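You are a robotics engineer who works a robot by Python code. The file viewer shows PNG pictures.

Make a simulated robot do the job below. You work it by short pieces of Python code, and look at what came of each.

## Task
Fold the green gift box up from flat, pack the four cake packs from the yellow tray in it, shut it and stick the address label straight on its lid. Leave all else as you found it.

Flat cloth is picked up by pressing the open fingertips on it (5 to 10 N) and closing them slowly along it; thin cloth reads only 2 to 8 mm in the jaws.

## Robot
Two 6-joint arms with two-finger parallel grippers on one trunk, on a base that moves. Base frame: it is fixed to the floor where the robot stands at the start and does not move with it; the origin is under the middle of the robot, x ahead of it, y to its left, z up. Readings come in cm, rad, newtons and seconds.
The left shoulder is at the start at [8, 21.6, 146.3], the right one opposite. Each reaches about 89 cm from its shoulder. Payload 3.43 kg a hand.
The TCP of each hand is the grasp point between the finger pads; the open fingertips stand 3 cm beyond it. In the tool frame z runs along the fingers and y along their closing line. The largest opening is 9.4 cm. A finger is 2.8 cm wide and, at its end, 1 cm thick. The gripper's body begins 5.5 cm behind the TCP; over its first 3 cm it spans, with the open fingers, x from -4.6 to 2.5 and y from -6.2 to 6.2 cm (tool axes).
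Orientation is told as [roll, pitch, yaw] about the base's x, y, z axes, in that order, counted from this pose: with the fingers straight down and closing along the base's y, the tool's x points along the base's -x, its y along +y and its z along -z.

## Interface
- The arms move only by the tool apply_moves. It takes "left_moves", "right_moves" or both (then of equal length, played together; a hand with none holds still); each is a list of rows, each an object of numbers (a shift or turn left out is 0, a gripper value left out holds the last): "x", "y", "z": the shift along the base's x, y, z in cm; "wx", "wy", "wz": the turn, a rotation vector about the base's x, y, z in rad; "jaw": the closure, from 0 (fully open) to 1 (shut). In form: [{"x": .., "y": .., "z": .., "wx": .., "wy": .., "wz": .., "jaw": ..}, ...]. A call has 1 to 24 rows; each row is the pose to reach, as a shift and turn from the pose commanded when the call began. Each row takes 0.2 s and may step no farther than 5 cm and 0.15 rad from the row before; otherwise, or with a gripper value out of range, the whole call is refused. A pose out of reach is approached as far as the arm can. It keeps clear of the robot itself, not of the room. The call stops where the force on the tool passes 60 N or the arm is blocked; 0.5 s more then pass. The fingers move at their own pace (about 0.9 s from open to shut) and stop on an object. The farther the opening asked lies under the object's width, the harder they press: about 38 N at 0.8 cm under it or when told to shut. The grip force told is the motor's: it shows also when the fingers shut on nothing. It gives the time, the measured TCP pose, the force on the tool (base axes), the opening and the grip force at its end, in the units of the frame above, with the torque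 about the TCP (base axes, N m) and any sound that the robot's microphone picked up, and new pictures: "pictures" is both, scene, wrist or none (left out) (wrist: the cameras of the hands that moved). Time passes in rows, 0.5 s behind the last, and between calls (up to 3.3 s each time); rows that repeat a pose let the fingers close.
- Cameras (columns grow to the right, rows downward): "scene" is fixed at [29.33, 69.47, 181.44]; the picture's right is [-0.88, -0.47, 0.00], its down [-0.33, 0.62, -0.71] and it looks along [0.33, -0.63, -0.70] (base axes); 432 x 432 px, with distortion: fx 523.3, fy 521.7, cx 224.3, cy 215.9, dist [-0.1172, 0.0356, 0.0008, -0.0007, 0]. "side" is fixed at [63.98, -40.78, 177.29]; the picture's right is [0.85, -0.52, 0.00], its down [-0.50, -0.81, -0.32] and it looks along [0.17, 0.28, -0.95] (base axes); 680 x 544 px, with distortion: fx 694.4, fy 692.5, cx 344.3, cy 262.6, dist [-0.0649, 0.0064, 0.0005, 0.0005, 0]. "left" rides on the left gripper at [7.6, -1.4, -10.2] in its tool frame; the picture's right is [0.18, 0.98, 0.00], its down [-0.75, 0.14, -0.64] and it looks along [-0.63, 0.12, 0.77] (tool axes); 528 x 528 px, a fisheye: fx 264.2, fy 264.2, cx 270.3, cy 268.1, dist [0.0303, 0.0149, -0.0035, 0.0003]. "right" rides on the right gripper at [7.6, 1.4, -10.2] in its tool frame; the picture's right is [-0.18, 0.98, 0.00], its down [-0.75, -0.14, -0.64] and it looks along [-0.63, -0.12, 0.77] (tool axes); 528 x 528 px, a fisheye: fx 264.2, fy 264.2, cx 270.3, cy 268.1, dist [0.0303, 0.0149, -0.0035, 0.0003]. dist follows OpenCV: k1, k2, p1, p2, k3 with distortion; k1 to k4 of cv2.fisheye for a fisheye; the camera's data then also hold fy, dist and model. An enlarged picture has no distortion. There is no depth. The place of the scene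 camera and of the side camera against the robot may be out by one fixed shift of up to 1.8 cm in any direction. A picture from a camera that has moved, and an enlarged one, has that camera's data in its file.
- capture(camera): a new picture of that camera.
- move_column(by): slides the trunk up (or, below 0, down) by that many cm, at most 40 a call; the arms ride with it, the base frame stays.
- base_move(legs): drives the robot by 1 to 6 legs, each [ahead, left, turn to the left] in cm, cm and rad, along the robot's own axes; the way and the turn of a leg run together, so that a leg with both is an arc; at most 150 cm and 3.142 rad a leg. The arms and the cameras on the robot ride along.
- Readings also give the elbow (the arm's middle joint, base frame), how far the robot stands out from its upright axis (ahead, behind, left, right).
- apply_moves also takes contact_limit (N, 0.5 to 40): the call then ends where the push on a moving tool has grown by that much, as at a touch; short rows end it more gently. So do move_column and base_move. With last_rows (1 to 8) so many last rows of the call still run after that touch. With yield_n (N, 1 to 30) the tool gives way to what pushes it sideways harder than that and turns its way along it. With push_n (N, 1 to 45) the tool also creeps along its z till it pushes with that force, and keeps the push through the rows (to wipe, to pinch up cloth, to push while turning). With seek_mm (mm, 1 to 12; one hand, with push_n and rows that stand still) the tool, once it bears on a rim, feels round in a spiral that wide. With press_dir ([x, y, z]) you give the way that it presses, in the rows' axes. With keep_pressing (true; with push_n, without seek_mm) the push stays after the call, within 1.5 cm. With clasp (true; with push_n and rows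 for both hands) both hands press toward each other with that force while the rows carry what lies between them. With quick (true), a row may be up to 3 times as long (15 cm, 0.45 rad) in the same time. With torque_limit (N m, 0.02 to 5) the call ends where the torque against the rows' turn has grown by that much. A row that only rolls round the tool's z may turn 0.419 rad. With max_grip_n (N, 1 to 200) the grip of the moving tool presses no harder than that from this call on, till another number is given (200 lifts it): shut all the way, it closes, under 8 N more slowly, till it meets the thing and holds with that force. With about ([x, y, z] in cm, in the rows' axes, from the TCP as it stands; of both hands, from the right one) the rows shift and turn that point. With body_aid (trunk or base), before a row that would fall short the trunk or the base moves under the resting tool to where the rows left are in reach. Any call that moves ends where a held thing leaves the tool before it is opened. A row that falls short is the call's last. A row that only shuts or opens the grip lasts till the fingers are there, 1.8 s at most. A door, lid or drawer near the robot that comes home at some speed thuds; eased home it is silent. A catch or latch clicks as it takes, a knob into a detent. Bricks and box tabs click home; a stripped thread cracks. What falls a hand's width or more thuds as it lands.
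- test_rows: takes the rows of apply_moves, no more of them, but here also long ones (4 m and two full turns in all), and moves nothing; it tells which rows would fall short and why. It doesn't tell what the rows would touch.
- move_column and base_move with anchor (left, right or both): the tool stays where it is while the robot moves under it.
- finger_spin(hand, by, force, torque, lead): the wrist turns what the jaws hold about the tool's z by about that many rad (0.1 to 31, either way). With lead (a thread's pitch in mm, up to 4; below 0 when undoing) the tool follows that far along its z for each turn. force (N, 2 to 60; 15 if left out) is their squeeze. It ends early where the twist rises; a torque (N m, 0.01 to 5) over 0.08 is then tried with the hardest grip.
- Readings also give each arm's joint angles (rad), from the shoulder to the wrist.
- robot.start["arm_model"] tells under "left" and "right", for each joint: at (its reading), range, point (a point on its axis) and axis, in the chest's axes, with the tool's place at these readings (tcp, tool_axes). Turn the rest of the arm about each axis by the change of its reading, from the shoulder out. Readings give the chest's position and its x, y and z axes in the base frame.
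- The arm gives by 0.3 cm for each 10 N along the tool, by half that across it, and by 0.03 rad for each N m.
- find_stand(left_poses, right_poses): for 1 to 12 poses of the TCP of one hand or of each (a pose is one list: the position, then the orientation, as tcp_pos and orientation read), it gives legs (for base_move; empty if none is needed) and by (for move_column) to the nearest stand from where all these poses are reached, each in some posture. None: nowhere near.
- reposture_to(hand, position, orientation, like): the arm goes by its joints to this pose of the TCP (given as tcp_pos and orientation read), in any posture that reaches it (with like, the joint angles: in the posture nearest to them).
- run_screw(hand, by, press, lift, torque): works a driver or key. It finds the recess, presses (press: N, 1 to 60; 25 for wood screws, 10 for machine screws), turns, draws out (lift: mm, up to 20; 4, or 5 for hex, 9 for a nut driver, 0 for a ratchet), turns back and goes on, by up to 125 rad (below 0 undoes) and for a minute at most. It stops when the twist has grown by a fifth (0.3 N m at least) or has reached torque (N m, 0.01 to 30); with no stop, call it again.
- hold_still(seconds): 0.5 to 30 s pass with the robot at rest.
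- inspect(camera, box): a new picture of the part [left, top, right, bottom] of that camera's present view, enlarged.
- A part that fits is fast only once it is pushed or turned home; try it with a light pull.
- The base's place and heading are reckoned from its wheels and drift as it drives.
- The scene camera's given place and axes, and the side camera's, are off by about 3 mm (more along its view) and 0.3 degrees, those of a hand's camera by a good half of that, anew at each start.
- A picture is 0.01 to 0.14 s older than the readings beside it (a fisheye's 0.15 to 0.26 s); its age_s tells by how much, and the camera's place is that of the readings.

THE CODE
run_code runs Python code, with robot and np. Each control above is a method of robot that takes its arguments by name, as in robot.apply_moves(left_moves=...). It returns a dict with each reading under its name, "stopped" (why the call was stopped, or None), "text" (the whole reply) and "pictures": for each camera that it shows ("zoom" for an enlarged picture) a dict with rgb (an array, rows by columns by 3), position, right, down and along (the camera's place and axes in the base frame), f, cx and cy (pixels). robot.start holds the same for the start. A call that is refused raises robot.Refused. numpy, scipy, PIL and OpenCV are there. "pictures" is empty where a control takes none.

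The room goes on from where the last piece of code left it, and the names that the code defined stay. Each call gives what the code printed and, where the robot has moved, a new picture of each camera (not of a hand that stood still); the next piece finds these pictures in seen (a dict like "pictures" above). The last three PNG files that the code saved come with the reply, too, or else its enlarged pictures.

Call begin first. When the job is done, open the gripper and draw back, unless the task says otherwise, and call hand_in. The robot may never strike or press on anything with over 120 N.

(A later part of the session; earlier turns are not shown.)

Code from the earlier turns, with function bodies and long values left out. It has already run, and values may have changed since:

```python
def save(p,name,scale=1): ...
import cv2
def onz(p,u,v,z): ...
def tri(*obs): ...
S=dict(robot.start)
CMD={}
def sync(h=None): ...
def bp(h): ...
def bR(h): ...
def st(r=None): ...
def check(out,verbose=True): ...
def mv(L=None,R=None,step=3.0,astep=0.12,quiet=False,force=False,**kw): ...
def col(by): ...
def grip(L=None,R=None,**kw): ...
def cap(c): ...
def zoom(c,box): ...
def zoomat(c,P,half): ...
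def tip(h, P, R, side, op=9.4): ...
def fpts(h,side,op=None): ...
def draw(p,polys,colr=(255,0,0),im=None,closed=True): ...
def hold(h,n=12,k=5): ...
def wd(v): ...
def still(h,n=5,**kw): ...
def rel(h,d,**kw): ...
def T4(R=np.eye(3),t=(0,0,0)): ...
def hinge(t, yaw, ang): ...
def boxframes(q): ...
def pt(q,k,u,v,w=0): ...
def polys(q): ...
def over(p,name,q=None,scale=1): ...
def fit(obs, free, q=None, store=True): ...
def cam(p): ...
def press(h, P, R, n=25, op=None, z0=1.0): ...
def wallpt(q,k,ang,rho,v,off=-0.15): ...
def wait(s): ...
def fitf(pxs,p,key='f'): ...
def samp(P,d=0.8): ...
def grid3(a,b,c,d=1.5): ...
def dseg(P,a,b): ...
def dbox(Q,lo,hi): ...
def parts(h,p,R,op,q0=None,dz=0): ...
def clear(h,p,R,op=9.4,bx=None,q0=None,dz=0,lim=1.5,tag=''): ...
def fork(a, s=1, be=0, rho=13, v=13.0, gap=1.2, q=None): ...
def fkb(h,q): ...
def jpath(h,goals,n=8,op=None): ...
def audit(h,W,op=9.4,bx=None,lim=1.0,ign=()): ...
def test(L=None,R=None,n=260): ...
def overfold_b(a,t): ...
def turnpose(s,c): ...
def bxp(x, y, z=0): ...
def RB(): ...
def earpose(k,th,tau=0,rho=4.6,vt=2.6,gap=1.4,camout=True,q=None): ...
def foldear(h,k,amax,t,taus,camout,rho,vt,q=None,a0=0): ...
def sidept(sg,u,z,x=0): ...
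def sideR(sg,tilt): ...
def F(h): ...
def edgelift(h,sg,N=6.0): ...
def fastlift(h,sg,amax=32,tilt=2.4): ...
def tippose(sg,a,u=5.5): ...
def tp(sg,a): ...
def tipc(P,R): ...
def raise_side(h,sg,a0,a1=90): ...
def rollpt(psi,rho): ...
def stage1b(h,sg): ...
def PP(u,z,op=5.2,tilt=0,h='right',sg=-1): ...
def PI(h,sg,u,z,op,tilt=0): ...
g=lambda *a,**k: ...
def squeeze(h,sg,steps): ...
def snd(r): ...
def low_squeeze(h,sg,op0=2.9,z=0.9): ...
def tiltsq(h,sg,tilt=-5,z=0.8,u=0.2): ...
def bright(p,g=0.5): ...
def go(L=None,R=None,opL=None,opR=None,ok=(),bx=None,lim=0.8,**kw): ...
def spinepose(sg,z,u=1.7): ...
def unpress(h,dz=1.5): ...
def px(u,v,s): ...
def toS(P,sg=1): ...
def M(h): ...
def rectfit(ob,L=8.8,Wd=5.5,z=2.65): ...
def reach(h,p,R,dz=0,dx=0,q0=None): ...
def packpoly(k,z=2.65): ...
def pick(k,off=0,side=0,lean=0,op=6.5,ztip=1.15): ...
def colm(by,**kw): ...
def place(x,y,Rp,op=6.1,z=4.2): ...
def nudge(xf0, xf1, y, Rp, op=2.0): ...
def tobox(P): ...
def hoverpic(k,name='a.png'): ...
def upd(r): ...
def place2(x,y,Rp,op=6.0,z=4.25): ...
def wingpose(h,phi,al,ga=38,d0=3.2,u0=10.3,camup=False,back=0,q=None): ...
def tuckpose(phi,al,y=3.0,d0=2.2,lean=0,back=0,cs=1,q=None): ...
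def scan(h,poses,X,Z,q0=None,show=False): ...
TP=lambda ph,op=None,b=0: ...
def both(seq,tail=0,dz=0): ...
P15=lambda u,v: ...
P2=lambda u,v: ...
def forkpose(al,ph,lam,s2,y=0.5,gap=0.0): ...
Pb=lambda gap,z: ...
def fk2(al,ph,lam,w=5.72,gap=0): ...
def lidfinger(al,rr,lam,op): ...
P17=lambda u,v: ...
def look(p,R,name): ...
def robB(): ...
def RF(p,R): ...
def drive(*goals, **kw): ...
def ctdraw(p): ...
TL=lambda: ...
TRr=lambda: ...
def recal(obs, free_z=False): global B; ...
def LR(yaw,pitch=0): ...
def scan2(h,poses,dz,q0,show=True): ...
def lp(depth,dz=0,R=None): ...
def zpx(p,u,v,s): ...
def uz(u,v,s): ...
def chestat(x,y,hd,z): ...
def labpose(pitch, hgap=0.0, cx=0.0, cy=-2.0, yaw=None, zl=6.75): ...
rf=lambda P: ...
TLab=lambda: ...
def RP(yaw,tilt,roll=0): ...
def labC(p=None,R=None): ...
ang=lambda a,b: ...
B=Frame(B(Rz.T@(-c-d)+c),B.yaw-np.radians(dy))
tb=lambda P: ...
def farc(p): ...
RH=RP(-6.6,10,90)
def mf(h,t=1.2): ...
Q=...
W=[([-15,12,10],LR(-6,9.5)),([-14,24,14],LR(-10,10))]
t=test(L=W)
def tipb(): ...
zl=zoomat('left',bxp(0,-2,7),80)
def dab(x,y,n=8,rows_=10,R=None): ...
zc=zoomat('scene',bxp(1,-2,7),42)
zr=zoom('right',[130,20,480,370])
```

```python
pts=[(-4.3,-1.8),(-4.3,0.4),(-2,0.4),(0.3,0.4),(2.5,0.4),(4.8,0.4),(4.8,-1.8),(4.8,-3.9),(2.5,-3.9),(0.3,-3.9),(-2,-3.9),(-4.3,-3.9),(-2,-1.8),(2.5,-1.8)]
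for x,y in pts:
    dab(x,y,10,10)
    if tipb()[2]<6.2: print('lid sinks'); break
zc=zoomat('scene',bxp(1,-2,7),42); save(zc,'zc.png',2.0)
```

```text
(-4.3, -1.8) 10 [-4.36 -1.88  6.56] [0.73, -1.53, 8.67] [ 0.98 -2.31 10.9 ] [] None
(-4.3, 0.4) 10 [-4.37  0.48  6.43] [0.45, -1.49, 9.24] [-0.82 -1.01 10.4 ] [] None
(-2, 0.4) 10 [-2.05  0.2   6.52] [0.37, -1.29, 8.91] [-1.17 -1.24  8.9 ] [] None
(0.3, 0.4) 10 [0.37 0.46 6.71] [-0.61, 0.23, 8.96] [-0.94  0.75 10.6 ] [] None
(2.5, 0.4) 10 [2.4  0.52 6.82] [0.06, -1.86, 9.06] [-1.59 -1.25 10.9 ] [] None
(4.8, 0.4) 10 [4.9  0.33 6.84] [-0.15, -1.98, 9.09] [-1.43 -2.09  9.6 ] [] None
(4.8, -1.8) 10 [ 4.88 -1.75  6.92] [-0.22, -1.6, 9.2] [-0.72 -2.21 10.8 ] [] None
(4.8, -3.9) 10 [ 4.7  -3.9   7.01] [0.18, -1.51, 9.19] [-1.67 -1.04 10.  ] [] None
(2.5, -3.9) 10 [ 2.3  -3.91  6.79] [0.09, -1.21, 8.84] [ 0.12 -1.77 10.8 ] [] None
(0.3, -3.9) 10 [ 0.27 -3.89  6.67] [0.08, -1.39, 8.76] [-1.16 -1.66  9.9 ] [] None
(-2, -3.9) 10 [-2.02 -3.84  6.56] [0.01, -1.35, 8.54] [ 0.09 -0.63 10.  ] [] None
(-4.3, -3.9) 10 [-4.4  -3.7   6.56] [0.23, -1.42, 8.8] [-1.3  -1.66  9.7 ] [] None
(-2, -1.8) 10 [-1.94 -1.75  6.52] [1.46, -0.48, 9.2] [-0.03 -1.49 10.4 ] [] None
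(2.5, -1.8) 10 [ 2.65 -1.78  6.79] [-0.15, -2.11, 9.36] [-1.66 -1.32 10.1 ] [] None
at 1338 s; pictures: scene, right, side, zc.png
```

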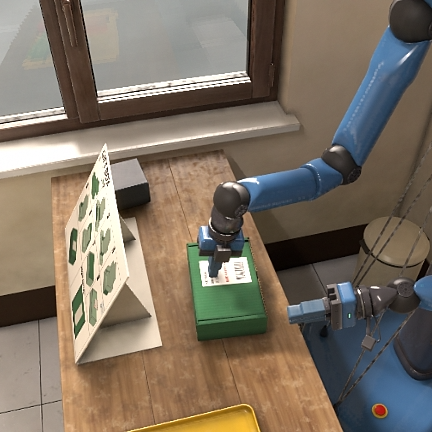

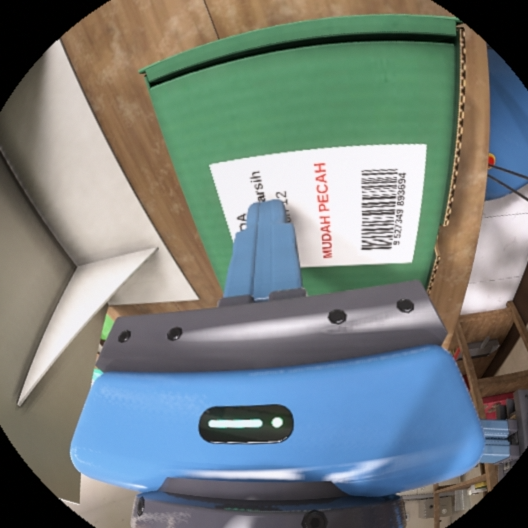

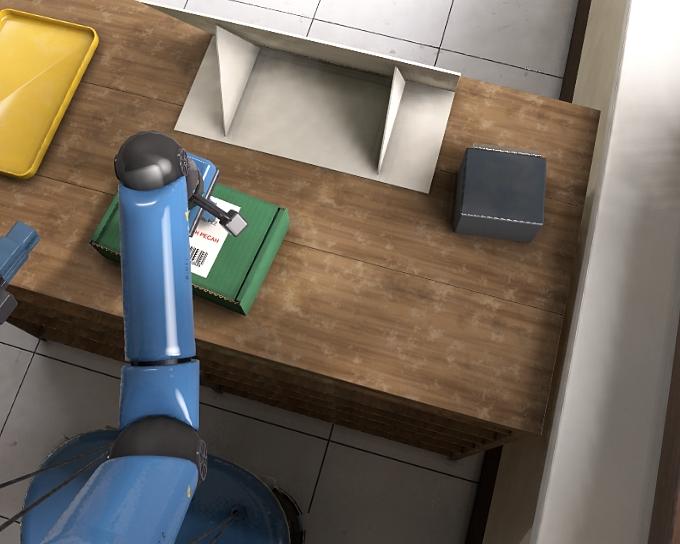

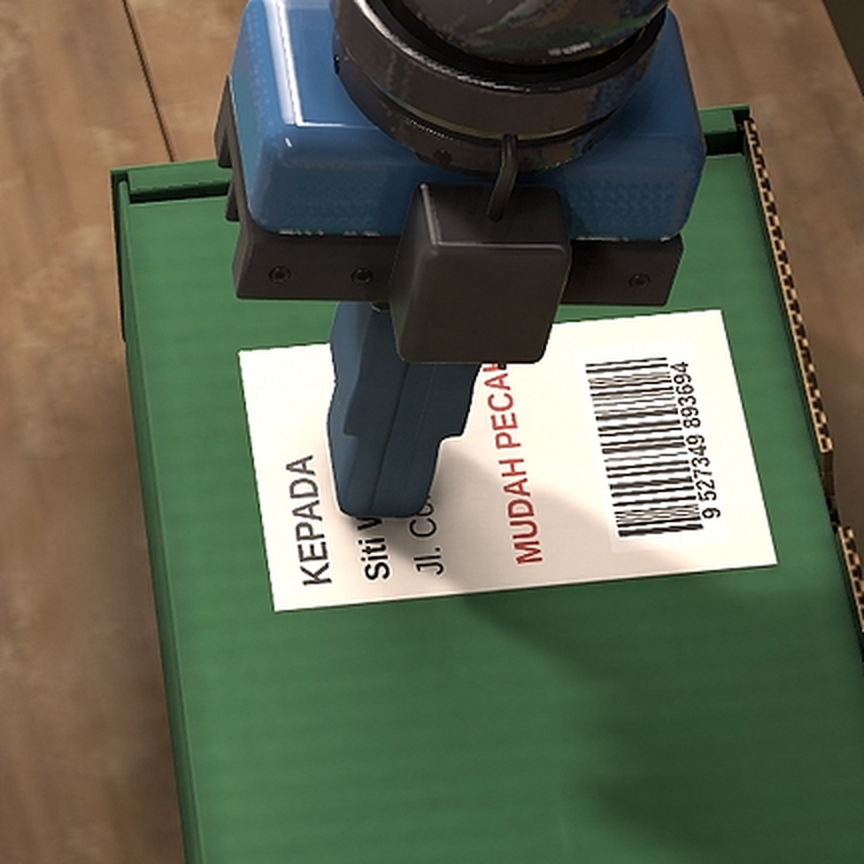

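```python
dab(-0.5,-1.8,2,8)
za=zoomat('scene',bxp(1,-2,7),42)
P0=CMD['right'][0].copy(); t0=tipb()
for k in range(3):
    r=mv(R=[(CMD['right'][0]+RB()@[0.35,0,0],None)]+[(None,None)]*3,step=0.07,quiet=True,push_n=2,press_dir=wd([0,0,-1]))
    print(tipb(),RB().T@B.R.T@np.array(S['right_mean force']),r['stopped'])
zb=zoomat('scene',bxp(1,-2,7),42)
save(np.hstack([za['rgb'],zb['rgb']]),'cmp.png',1.5)
def lc(p):
    m=(p['rgb'].min(2)>190); ys,xs=np.nonzero(m[140:330,100:410]); xs=xs+100; ys=ys+140
    return [(int(xs[i]),int(ys[i])) for i in (np.argmin(xs+ys),np.argmin(xs-ys),np.argmax(xs+ys))]
print(lc(za),lc(zb))
```

```text
(-0.5, -1.8) 2 [-0.5  -1.82  6.62] [0.21, -0.02, 1.83] [-0.07 -0.07  3.2 ] [] None
[-0.11 -1.84  6.84] [-1.2   0.33  2.2 ] None
[ 0.26 -1.75  6.85] [-1.01  0.32  2.07] None
[ 0.6  -1.82  6.81] [-0.72  0.03  1.75] None
[(120, 176), (138, 304), (387, 281)] [(109, 176), (128, 305), (377, 279)]
at 1349 s; pictures: scene, right, side, cmp.png
```

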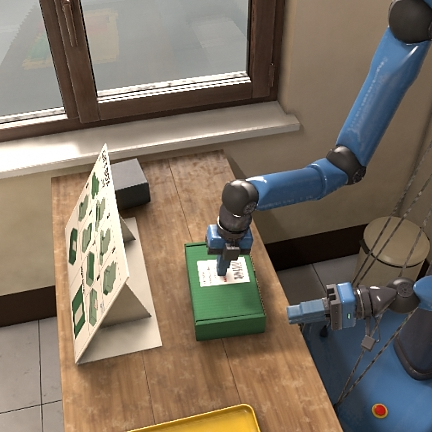

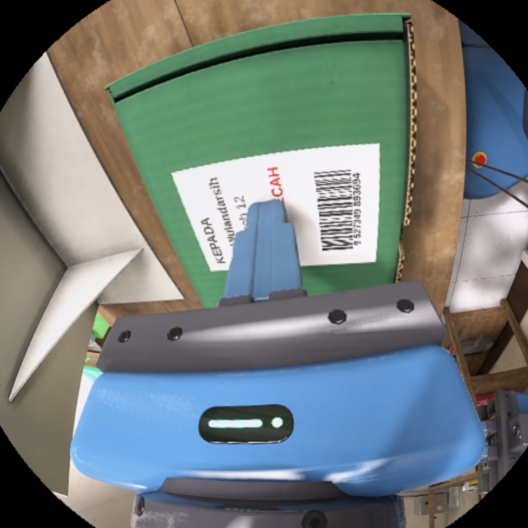

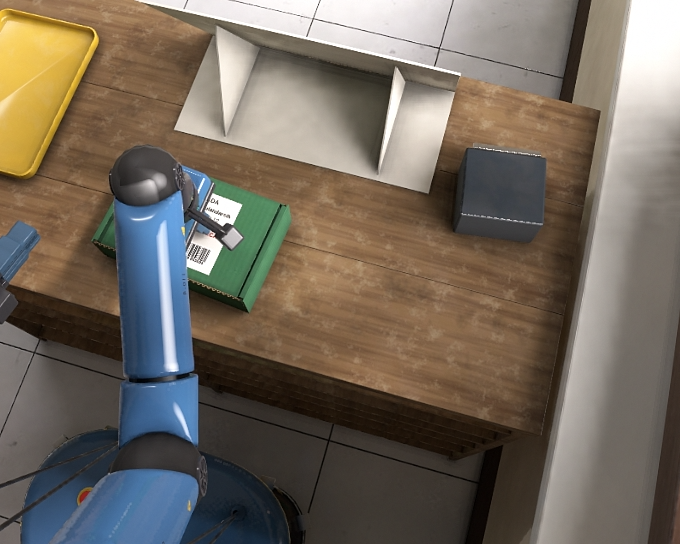

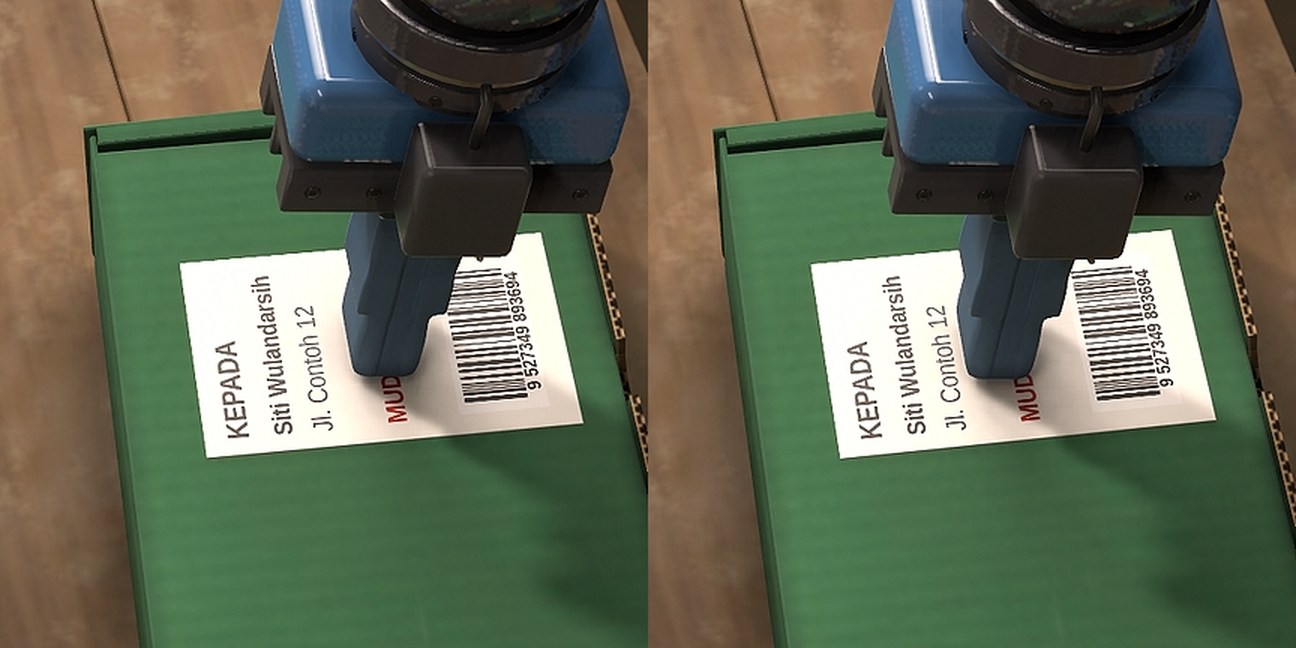

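```python
A=np.array([tb(onz(za,*uv,z)) for uv,z in zip(lc(za),(6.75,6.75,6.5))]); Bq=np.array([tb(onz(zb,*uv,z)) for uv,z in zip(lc(zb),(6.75,6.75,6.5))]); print(A.round(2),Bq.round(2))
xe=Bq[:2,0].mean(); print('far edge',xe)
dab(xe+1.55,-1.8,1,10)
zc0=zoomat('scene',bxp(1,-2,7),42)
zr=zoom('right',[190,130,350,290]); save(zr,'zr.png',1.4)
save(zc0,'zc.png',2)
```

```text
[[ 5.16 -5.48  6.75]
 [ 5.18  2.06  6.75]
 [-6.11  2.18  6.5 ]] [[ 5.67 -5.55  6.75]
 [ 5.63  2.05  6.75]
 [-5.68  2.01  6.5 ]]
far edge 5.650657522081375
(np.float64(7.200657522081375), -1.8) 1 [ 7.22 -1.92  6.92] [-0.07, -0.04, 0.86] [ 0.52 -0.76  1.  ] [] None
at 1355 s; pictures: scene, right, side, zr.png, zc.png
```

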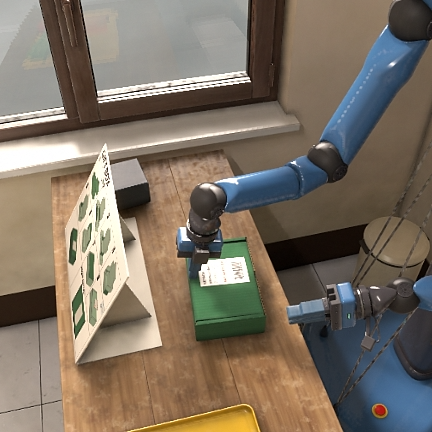

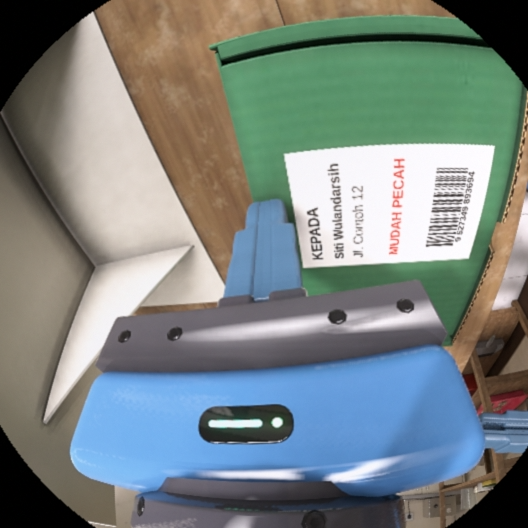

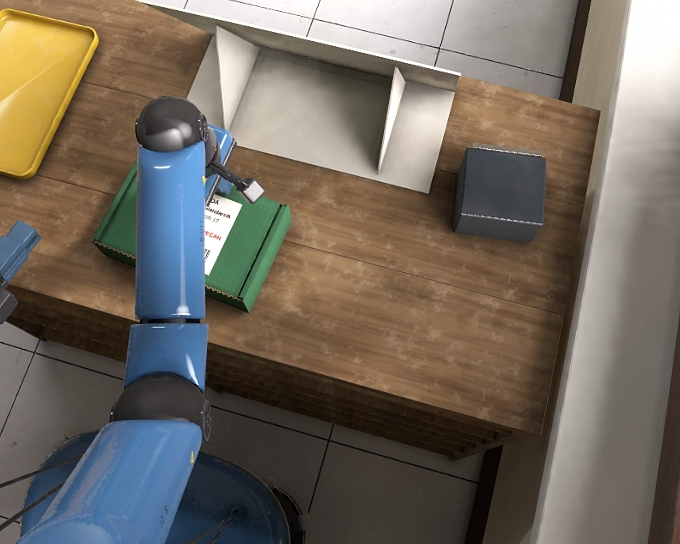

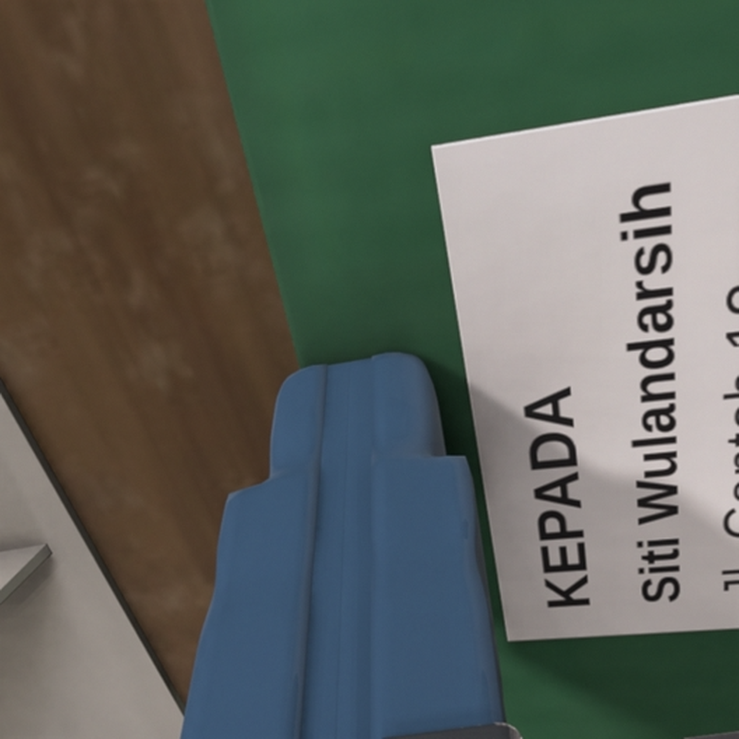

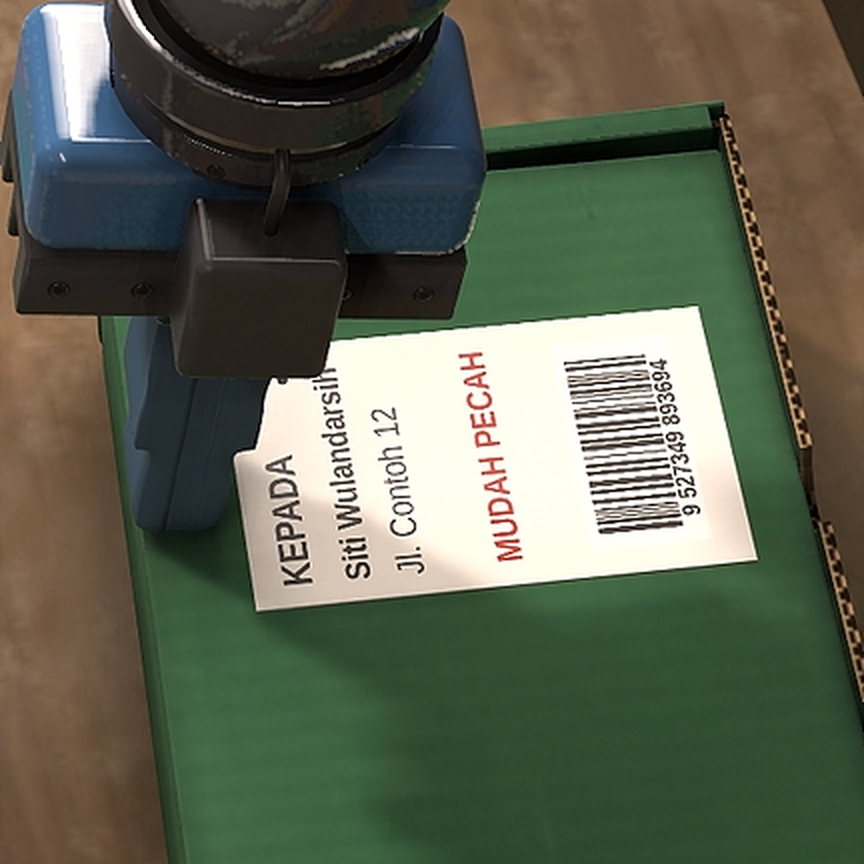

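```python
def shift(a,b,box):
    x0,y0,x1,y1=box; g=lambda p:cv2.resize(cv2.cvtColor(p['rgb'],cv2.COLOR_RGB2GRAY),None,fx=4,fy=4,interpolation=cv2.INTER_CUBIC)
    A_,B_=g(a),g(b); t=A_[y0*4:y1*4,x0*4:x1*4]; m=120; X0=max(x0*4-m,0);Y0=max(y0*4-m//3,0)
    r=cv2.matchTemplate(B_[Y0:y1*4+m//3,X0:x1*4+m],t,cv2.TM_CCOEFF_NORMED); _,s,_,l=cv2.minMaxLoc(r)
    return (l[0]+X0-x0*4)/4,(l[1]+Y0-y0*4)/4,round(s,2)
for k in range(5):
    r=mv(R=[(CMD['right'][0]+RB()@[-0.33,0,0],None)]+[(None,None)]*3,step=0.07,quiet=True,push_n=1,press_dir=wd([0,0,-1]))
    z1=zoomat('scene',bxp(1,-2,7),42)
    a=shift(zc0,z1,(345,255,388,292)); b=shift(zc0,z1,(396,215,412,275))
    print(tipb(),(RB().T@B.R.T@np.array(S['right_mean force'])).round(2),'label',a,'box',b,r['stopped'])
    if abs(a[0]-b[0])>4: break
zr=zoom('right',[190,130,350,290]); save(zr,'zr.png',1.4)
save(np.hstack([zc0['rgb'],z1['rgb']]),'cmp.png',1.5)
```

```text
[ 6.9  -1.8   6.94] [0.36 0.07 0.6 ] label (0.25, 0.0, 1.0) box (0.25, 0.0, 0.99) None
[ 6.72 -1.87  6.92] [ 1.28 -0.34  1.18] label (0.75, -0.25, 0.99) box (0.75, 0.0, 0.98) None
[ 6.27 -1.89  6.97] [0.53 0.81 0.87] label (7.25, 0.0, 0.99) box (7.5, 0.25, 0.97) None
[ 6.02 -1.92  6.88] [0.87 0.78 1.25] label (14.0, -0.25, 0.99) box (14.25, 0.0, 0.97) None
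[ 5.65 -1.84  6.9 ] [ 1.12 -0.64  1.02] label (20.75, 0.0, 0.99) box (20.0, 0.0, 0.68) None
at 1364 s; pictures: scene, right, side, zr.png, cmp.png
```

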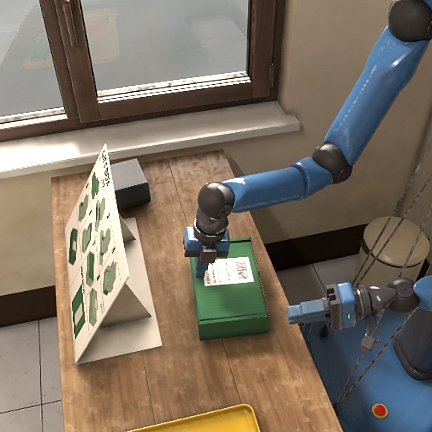

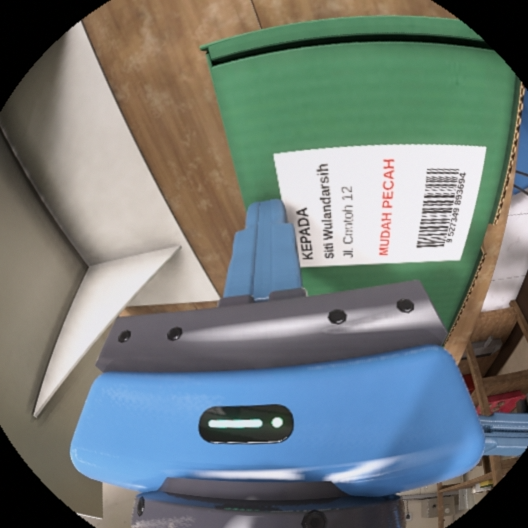

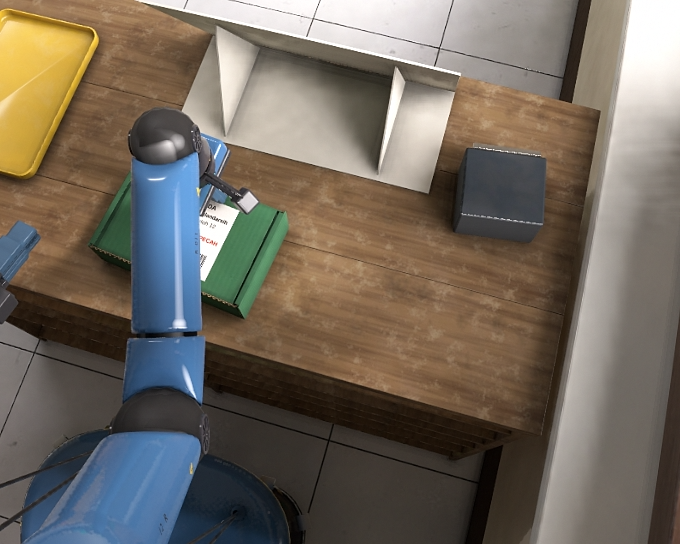

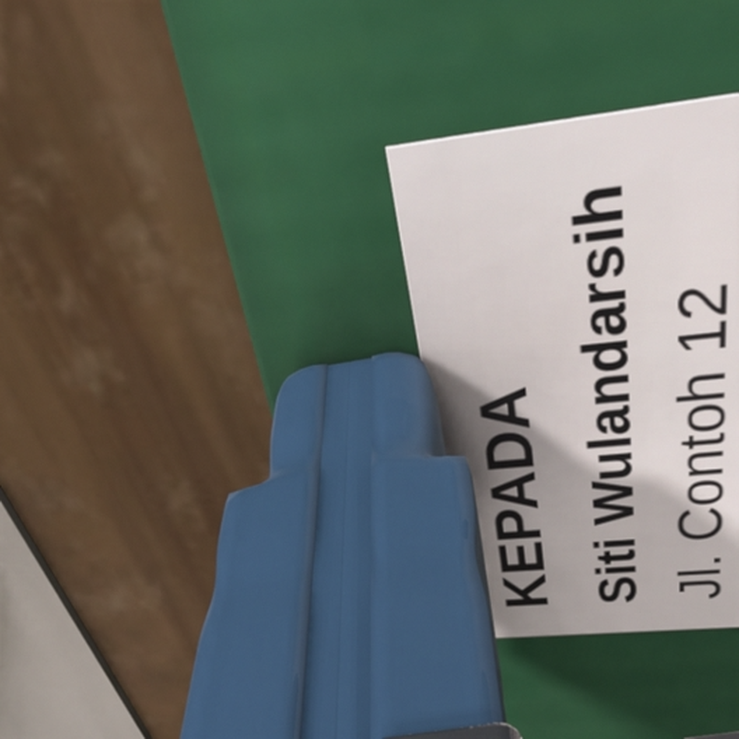

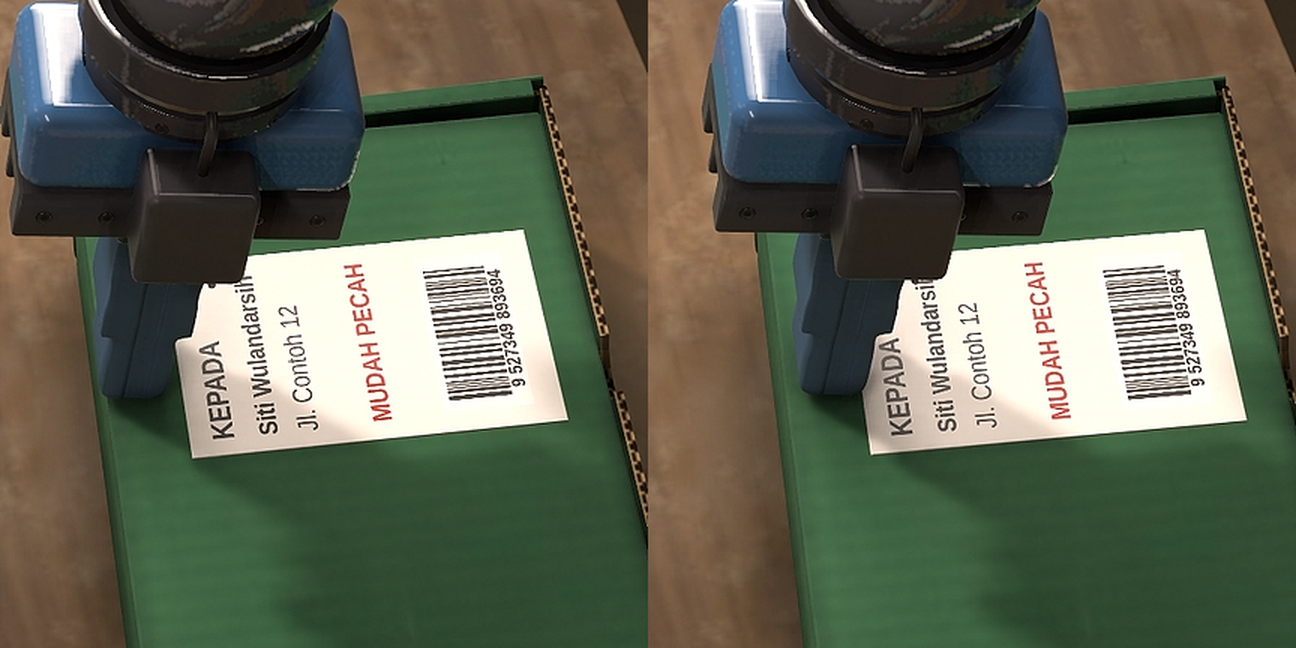

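```python
dab(4.4,-1.8,10,10); dab(-0.3,-1.8,12,14)
sync('right'); rel('right',[0,0,2.5],step=0.5); mv(R=[(None,None)]*2,quiet=True); sync('right')
W=[(CMD['right'][0]+[0,-8,2.5],RP(-6.6,18,90)),([-10,-20,15],RP(-6.6,22,40)),([-18,-27,16],RP(-6.3,20,0))]
t=test(R=W); assert 'every row' in t
go(R=W,opR=0,step=2.0,astep=0.08,quiet=True); still('right',3)
zs=zoomat('side',bxp(-0.4,0,7),112); save(zs,'zs.png',1.6)
zc=zoomat('scene',bxp(-0.4,0,6),64); save(zc,'zc.png',2.2)
```

```text
(4.4, -1.8) 10 [ 4.45 -1.8   6.79] [-0.01, -1.56, 9.09] [-1.7  -2.52 10.3 ] [] None
(-0.3, -1.8) 12 [-0.47 -1.92  6.67] [-0.09, -1.93, 11.14] [-3.01 -1.29 12.5 ] [] None
every row is in reach
audit right {}
r p [-17.9  -26.82  16.11] cmd [-18. -27.  16.] F [ 0.21  0.22 -1.1 ] M [-0.04 -0.03  0.02] None
at 1385 s; pictures: scene, right, side, zs.png, zc.png
```

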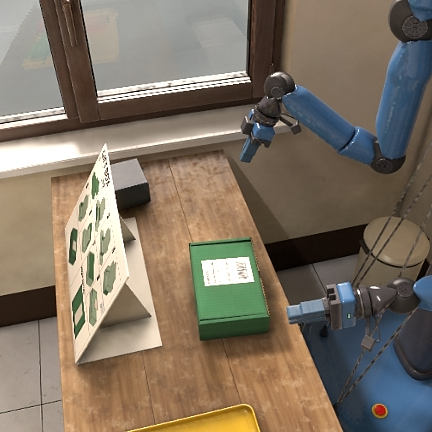

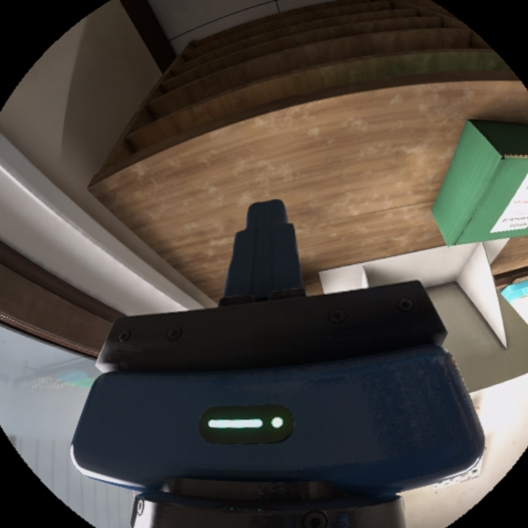

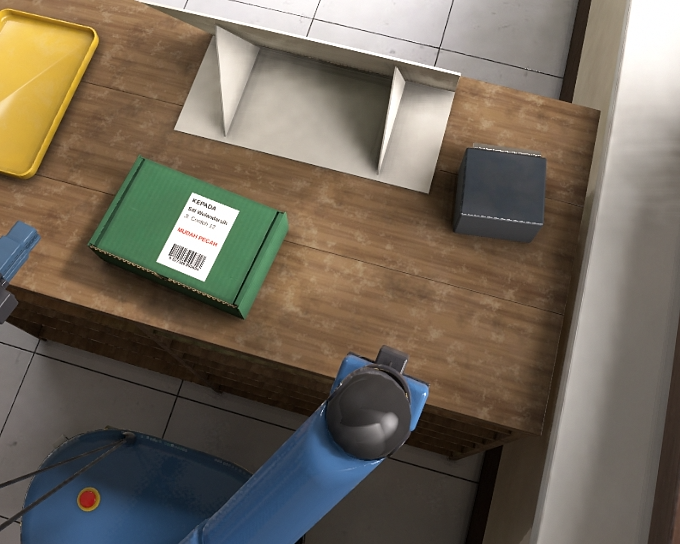

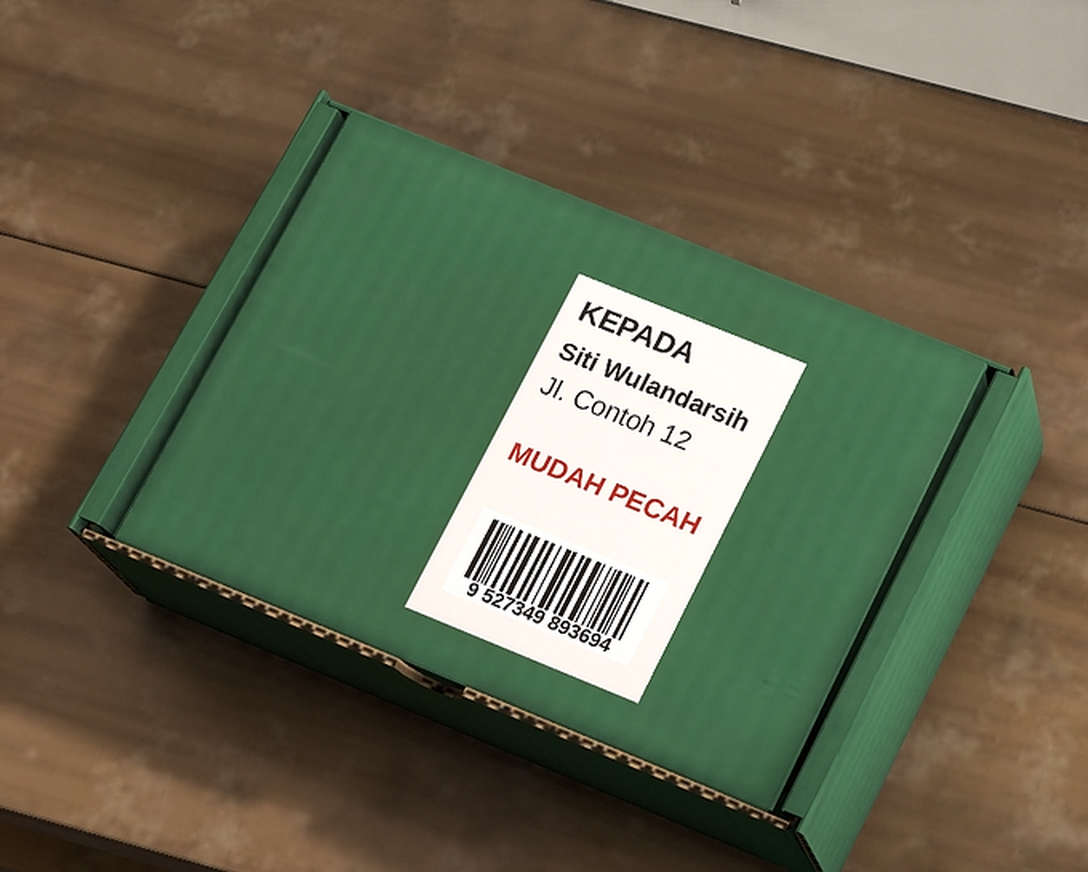

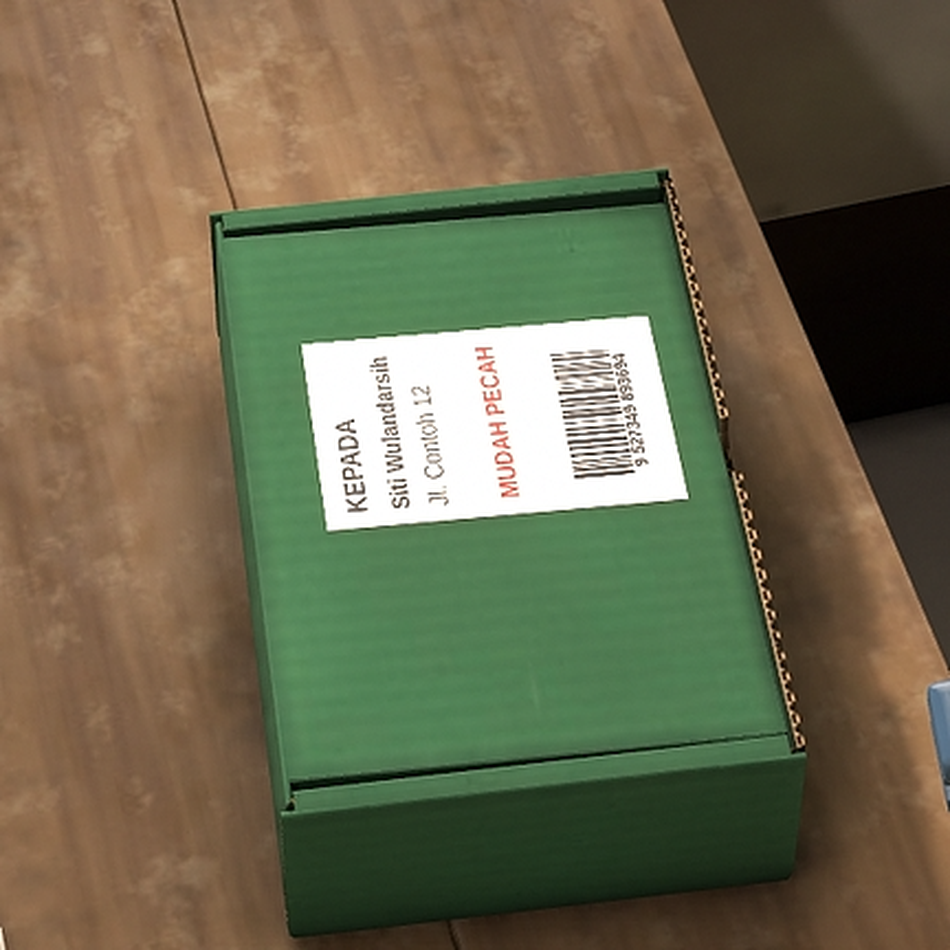

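```python
su=[(405,605),(579,274),(807,364),(639,703)]; cu=[(689,498),(327,531),(301,344),(649,316)]
T=np.array([tri((zs,*uz(*a,1.6)),(zc,*uz(*b,2.2)))[0] for a,b in zip(su,cu)]); print(T.round(2))
su=[(117,535),(349,112),(986,367),(772,810)]; cu=[(787,733),(292,783),(225,238),(663,203)]
Ld=np.array([tri((zs,*uz(*a,1.6)),(zc,*uz(*b,2.2)))[0] for a,b in zip(su,cu)]); print(Ld.round(2))
f4=lambda T:np.round([ang(T[0],T[1]),ang(T[3],T[2]),ang(T[2],T[1])-90,ang(T[3],T[0])-90],2)
print('label',f4(T),'lid',f4(Ld),'offset',((T.mean(0)-Ld.mean(0))@RB()).round(2))
sync()
Wl=[([-18,28,19],LR(-15,12),9.4)]; Wr=[([-21,-26,16],RP(-6.3,24,0),9.4)]
t=test(L=Wl,R=Wr); assert 'every row' in t
go(L=Wl+[(None,None,9.4)]*5,R=Wr+[(None,None,9.4)]*5,step=1.5,opL=9.4,opR=9.4)
upd(robot.hold_still(seconds=5))
sp=robot.start['pictures']
for c in ('side','scene'):
    if c in sp: save(np.hstack([sp[c]['rgb'],cap(c)['rgb']]),f'fin_{c}.png',1.1 if c=='side' else 1.5)
print(list(sp))
```

```text
[[ -9.06   8.25   6.29]
 [  2.25   6.83   6.57]
 [  1.31  -0.75   6.62]
 [-10.03   0.67   6.25]]
[[ -9.3   17.3    6.09]
 [  5.43  15.52   6.52]
 [  2.7   -5.92   6.59]
 [-11.98  -4.07   6.18]]
label [-7.15 -7.14 -7.04 -7.27] lid [-6.89 -7.22 -7.25 -7.15] offset [-0.37 -2.01  0.09]
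left hand would fall short: row 1 (row 1: the arm can't take that pose from this posture; short by 6.8 cm and 0.087 rad; another posture of the arm reaches the last pose; with body_aid the robot looks for a place from which the rows are in reach)
Traceback (most recent call last):
  File "code240", line 9, in <module>
    t=test(L=Wl,R=Wr); assert 'every row' in t
                              ^^^^^^^^^^^^^^^^
AssertionError
at 1385 s; pictures: scene, side
```

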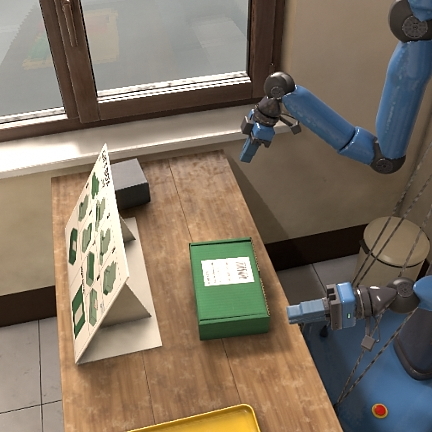

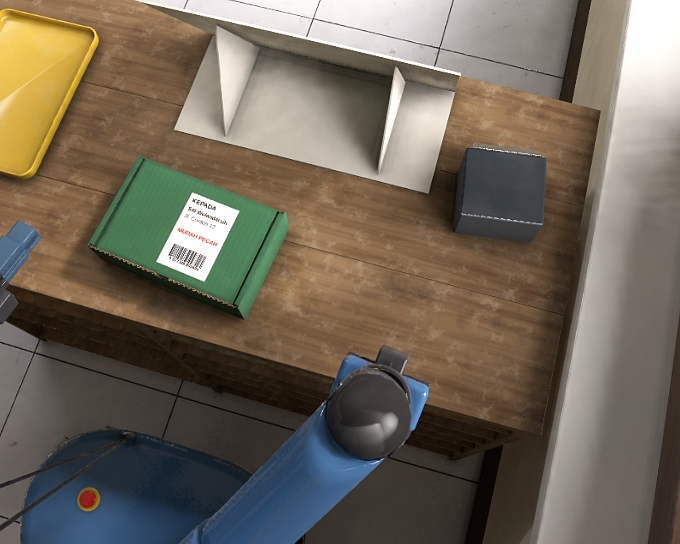

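```python
colm(16)
r=upd(robot.apply_moves(left_moves=[dict(jaw=0.0)]*6,right_moves=[dict(jaw=0.0)]*6)); st(r)
r=upd(robot.hold_still(seconds=5)); print(snd(r))
sp=robot.start['pictures']; print(list(sp))
for c in ('side','scene'):
    if c in sp: save(np.hstack([sp[c]['rgb'],cap(c)['rgb']]),f'fin_{c}.png',1.1 if c=='side' else 1.5)
zs=zoomat('side',bxp(-0.4,0,7),112); save(zs,'zs.png',1.3)
```

```text
col None 14.95 [-14.13  24.1   29.02] [-14.33  23.83  30.1 ] [-17.77 -26.9   31.09]
t=1389.7 stop=None
 l p=[-14.09  24.12  29.  ] z=[ 0.97 -0.18 -0.17] y=[ 0.17 -0.03  0.99] F=[ 0.86 -0.26 -0.5 ] M=[-0.01 -0.    0.02] op=9.4 g=0.0
 r p=[-17.95 -26.87  31.19] z=[ 0.34 -0.04 -0.94] y=[ 0.11  0.99 -0.  ] F=[ 0.71  0.02 -0.1 ] M=[-0.02  0.02  0.02] op=9.39 g=0.0
[]
['scene', 'right', 'left', 'side']
at 1395 s; pictures: scene, right, left, side, fin_side.png, fin_scene.png, zs.png
```

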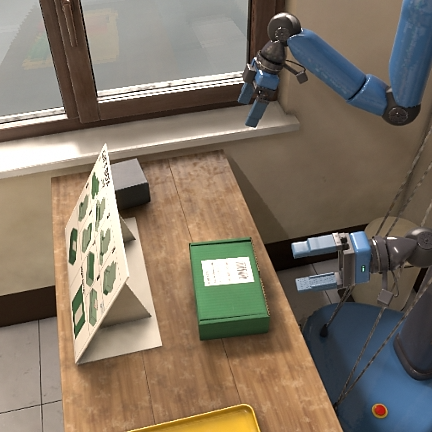

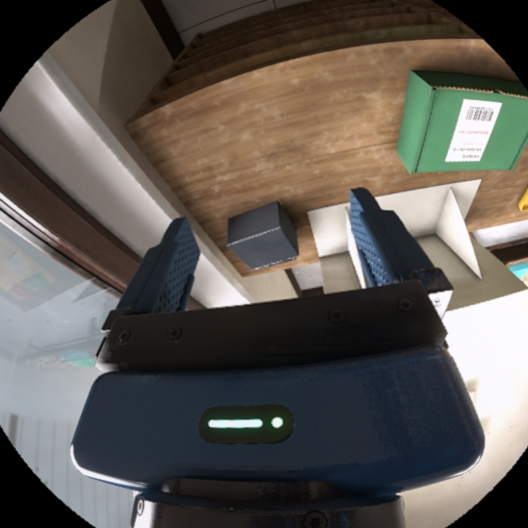

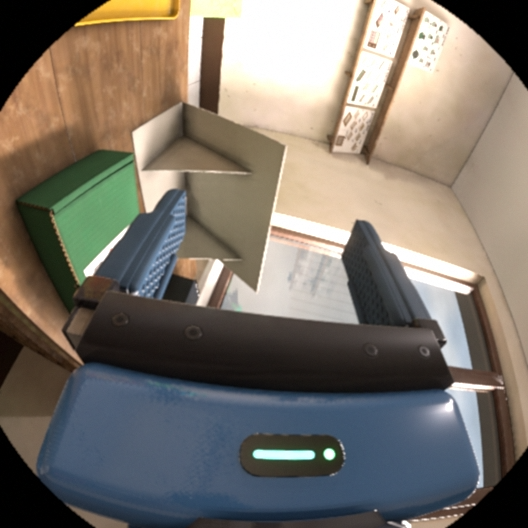

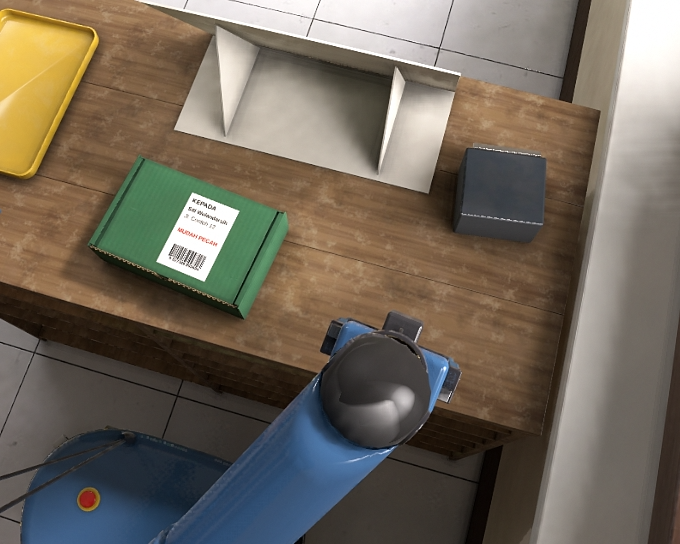

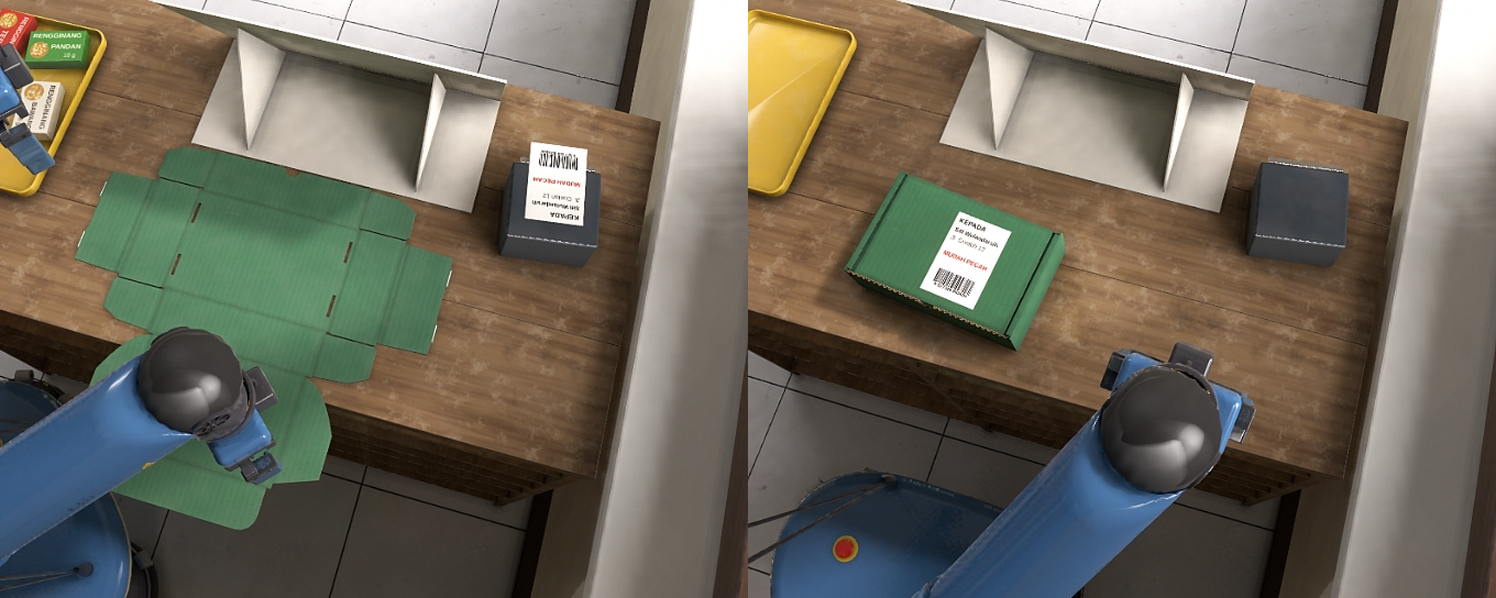

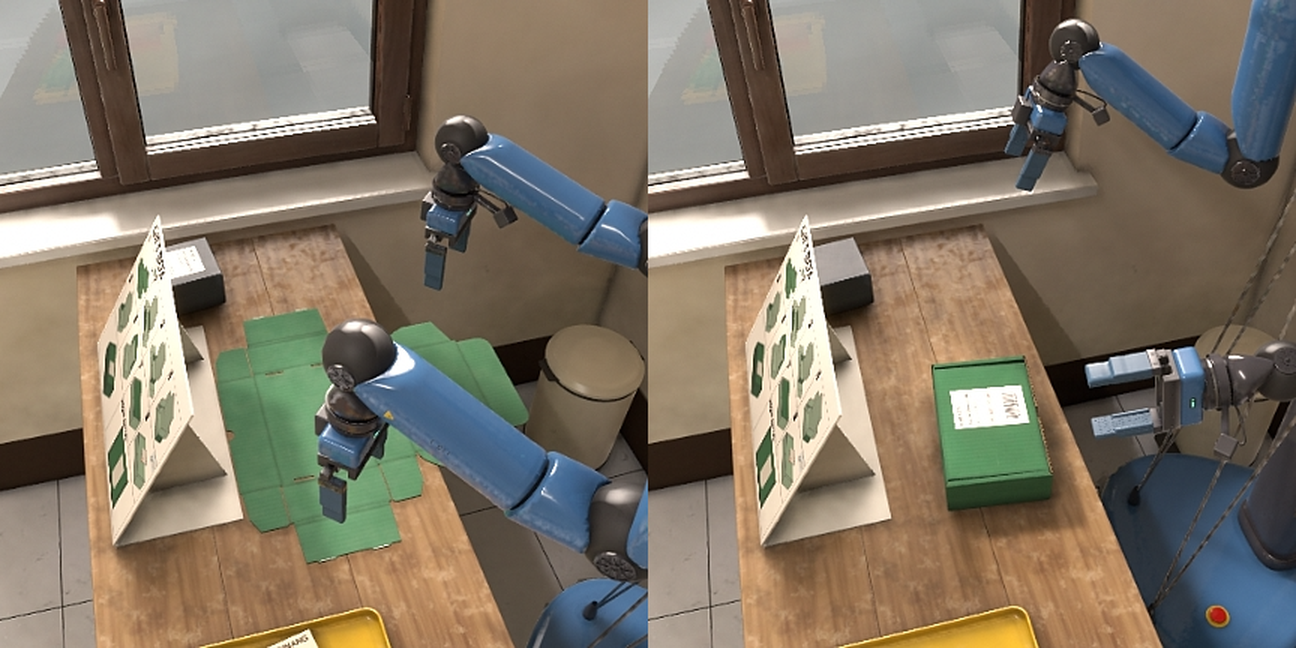

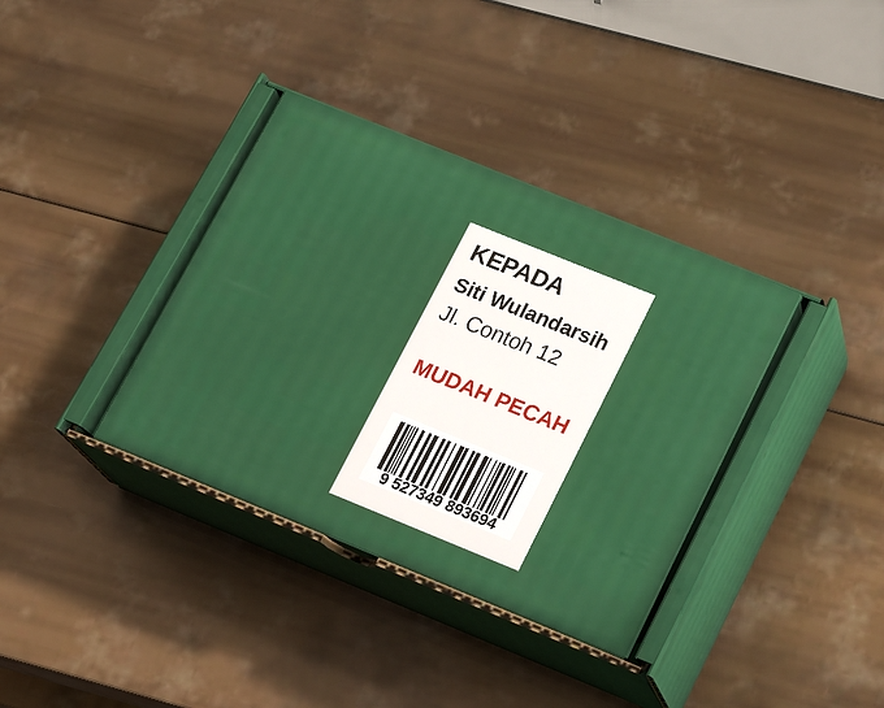

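Request:
hand_in()

```text
Handed in.
```

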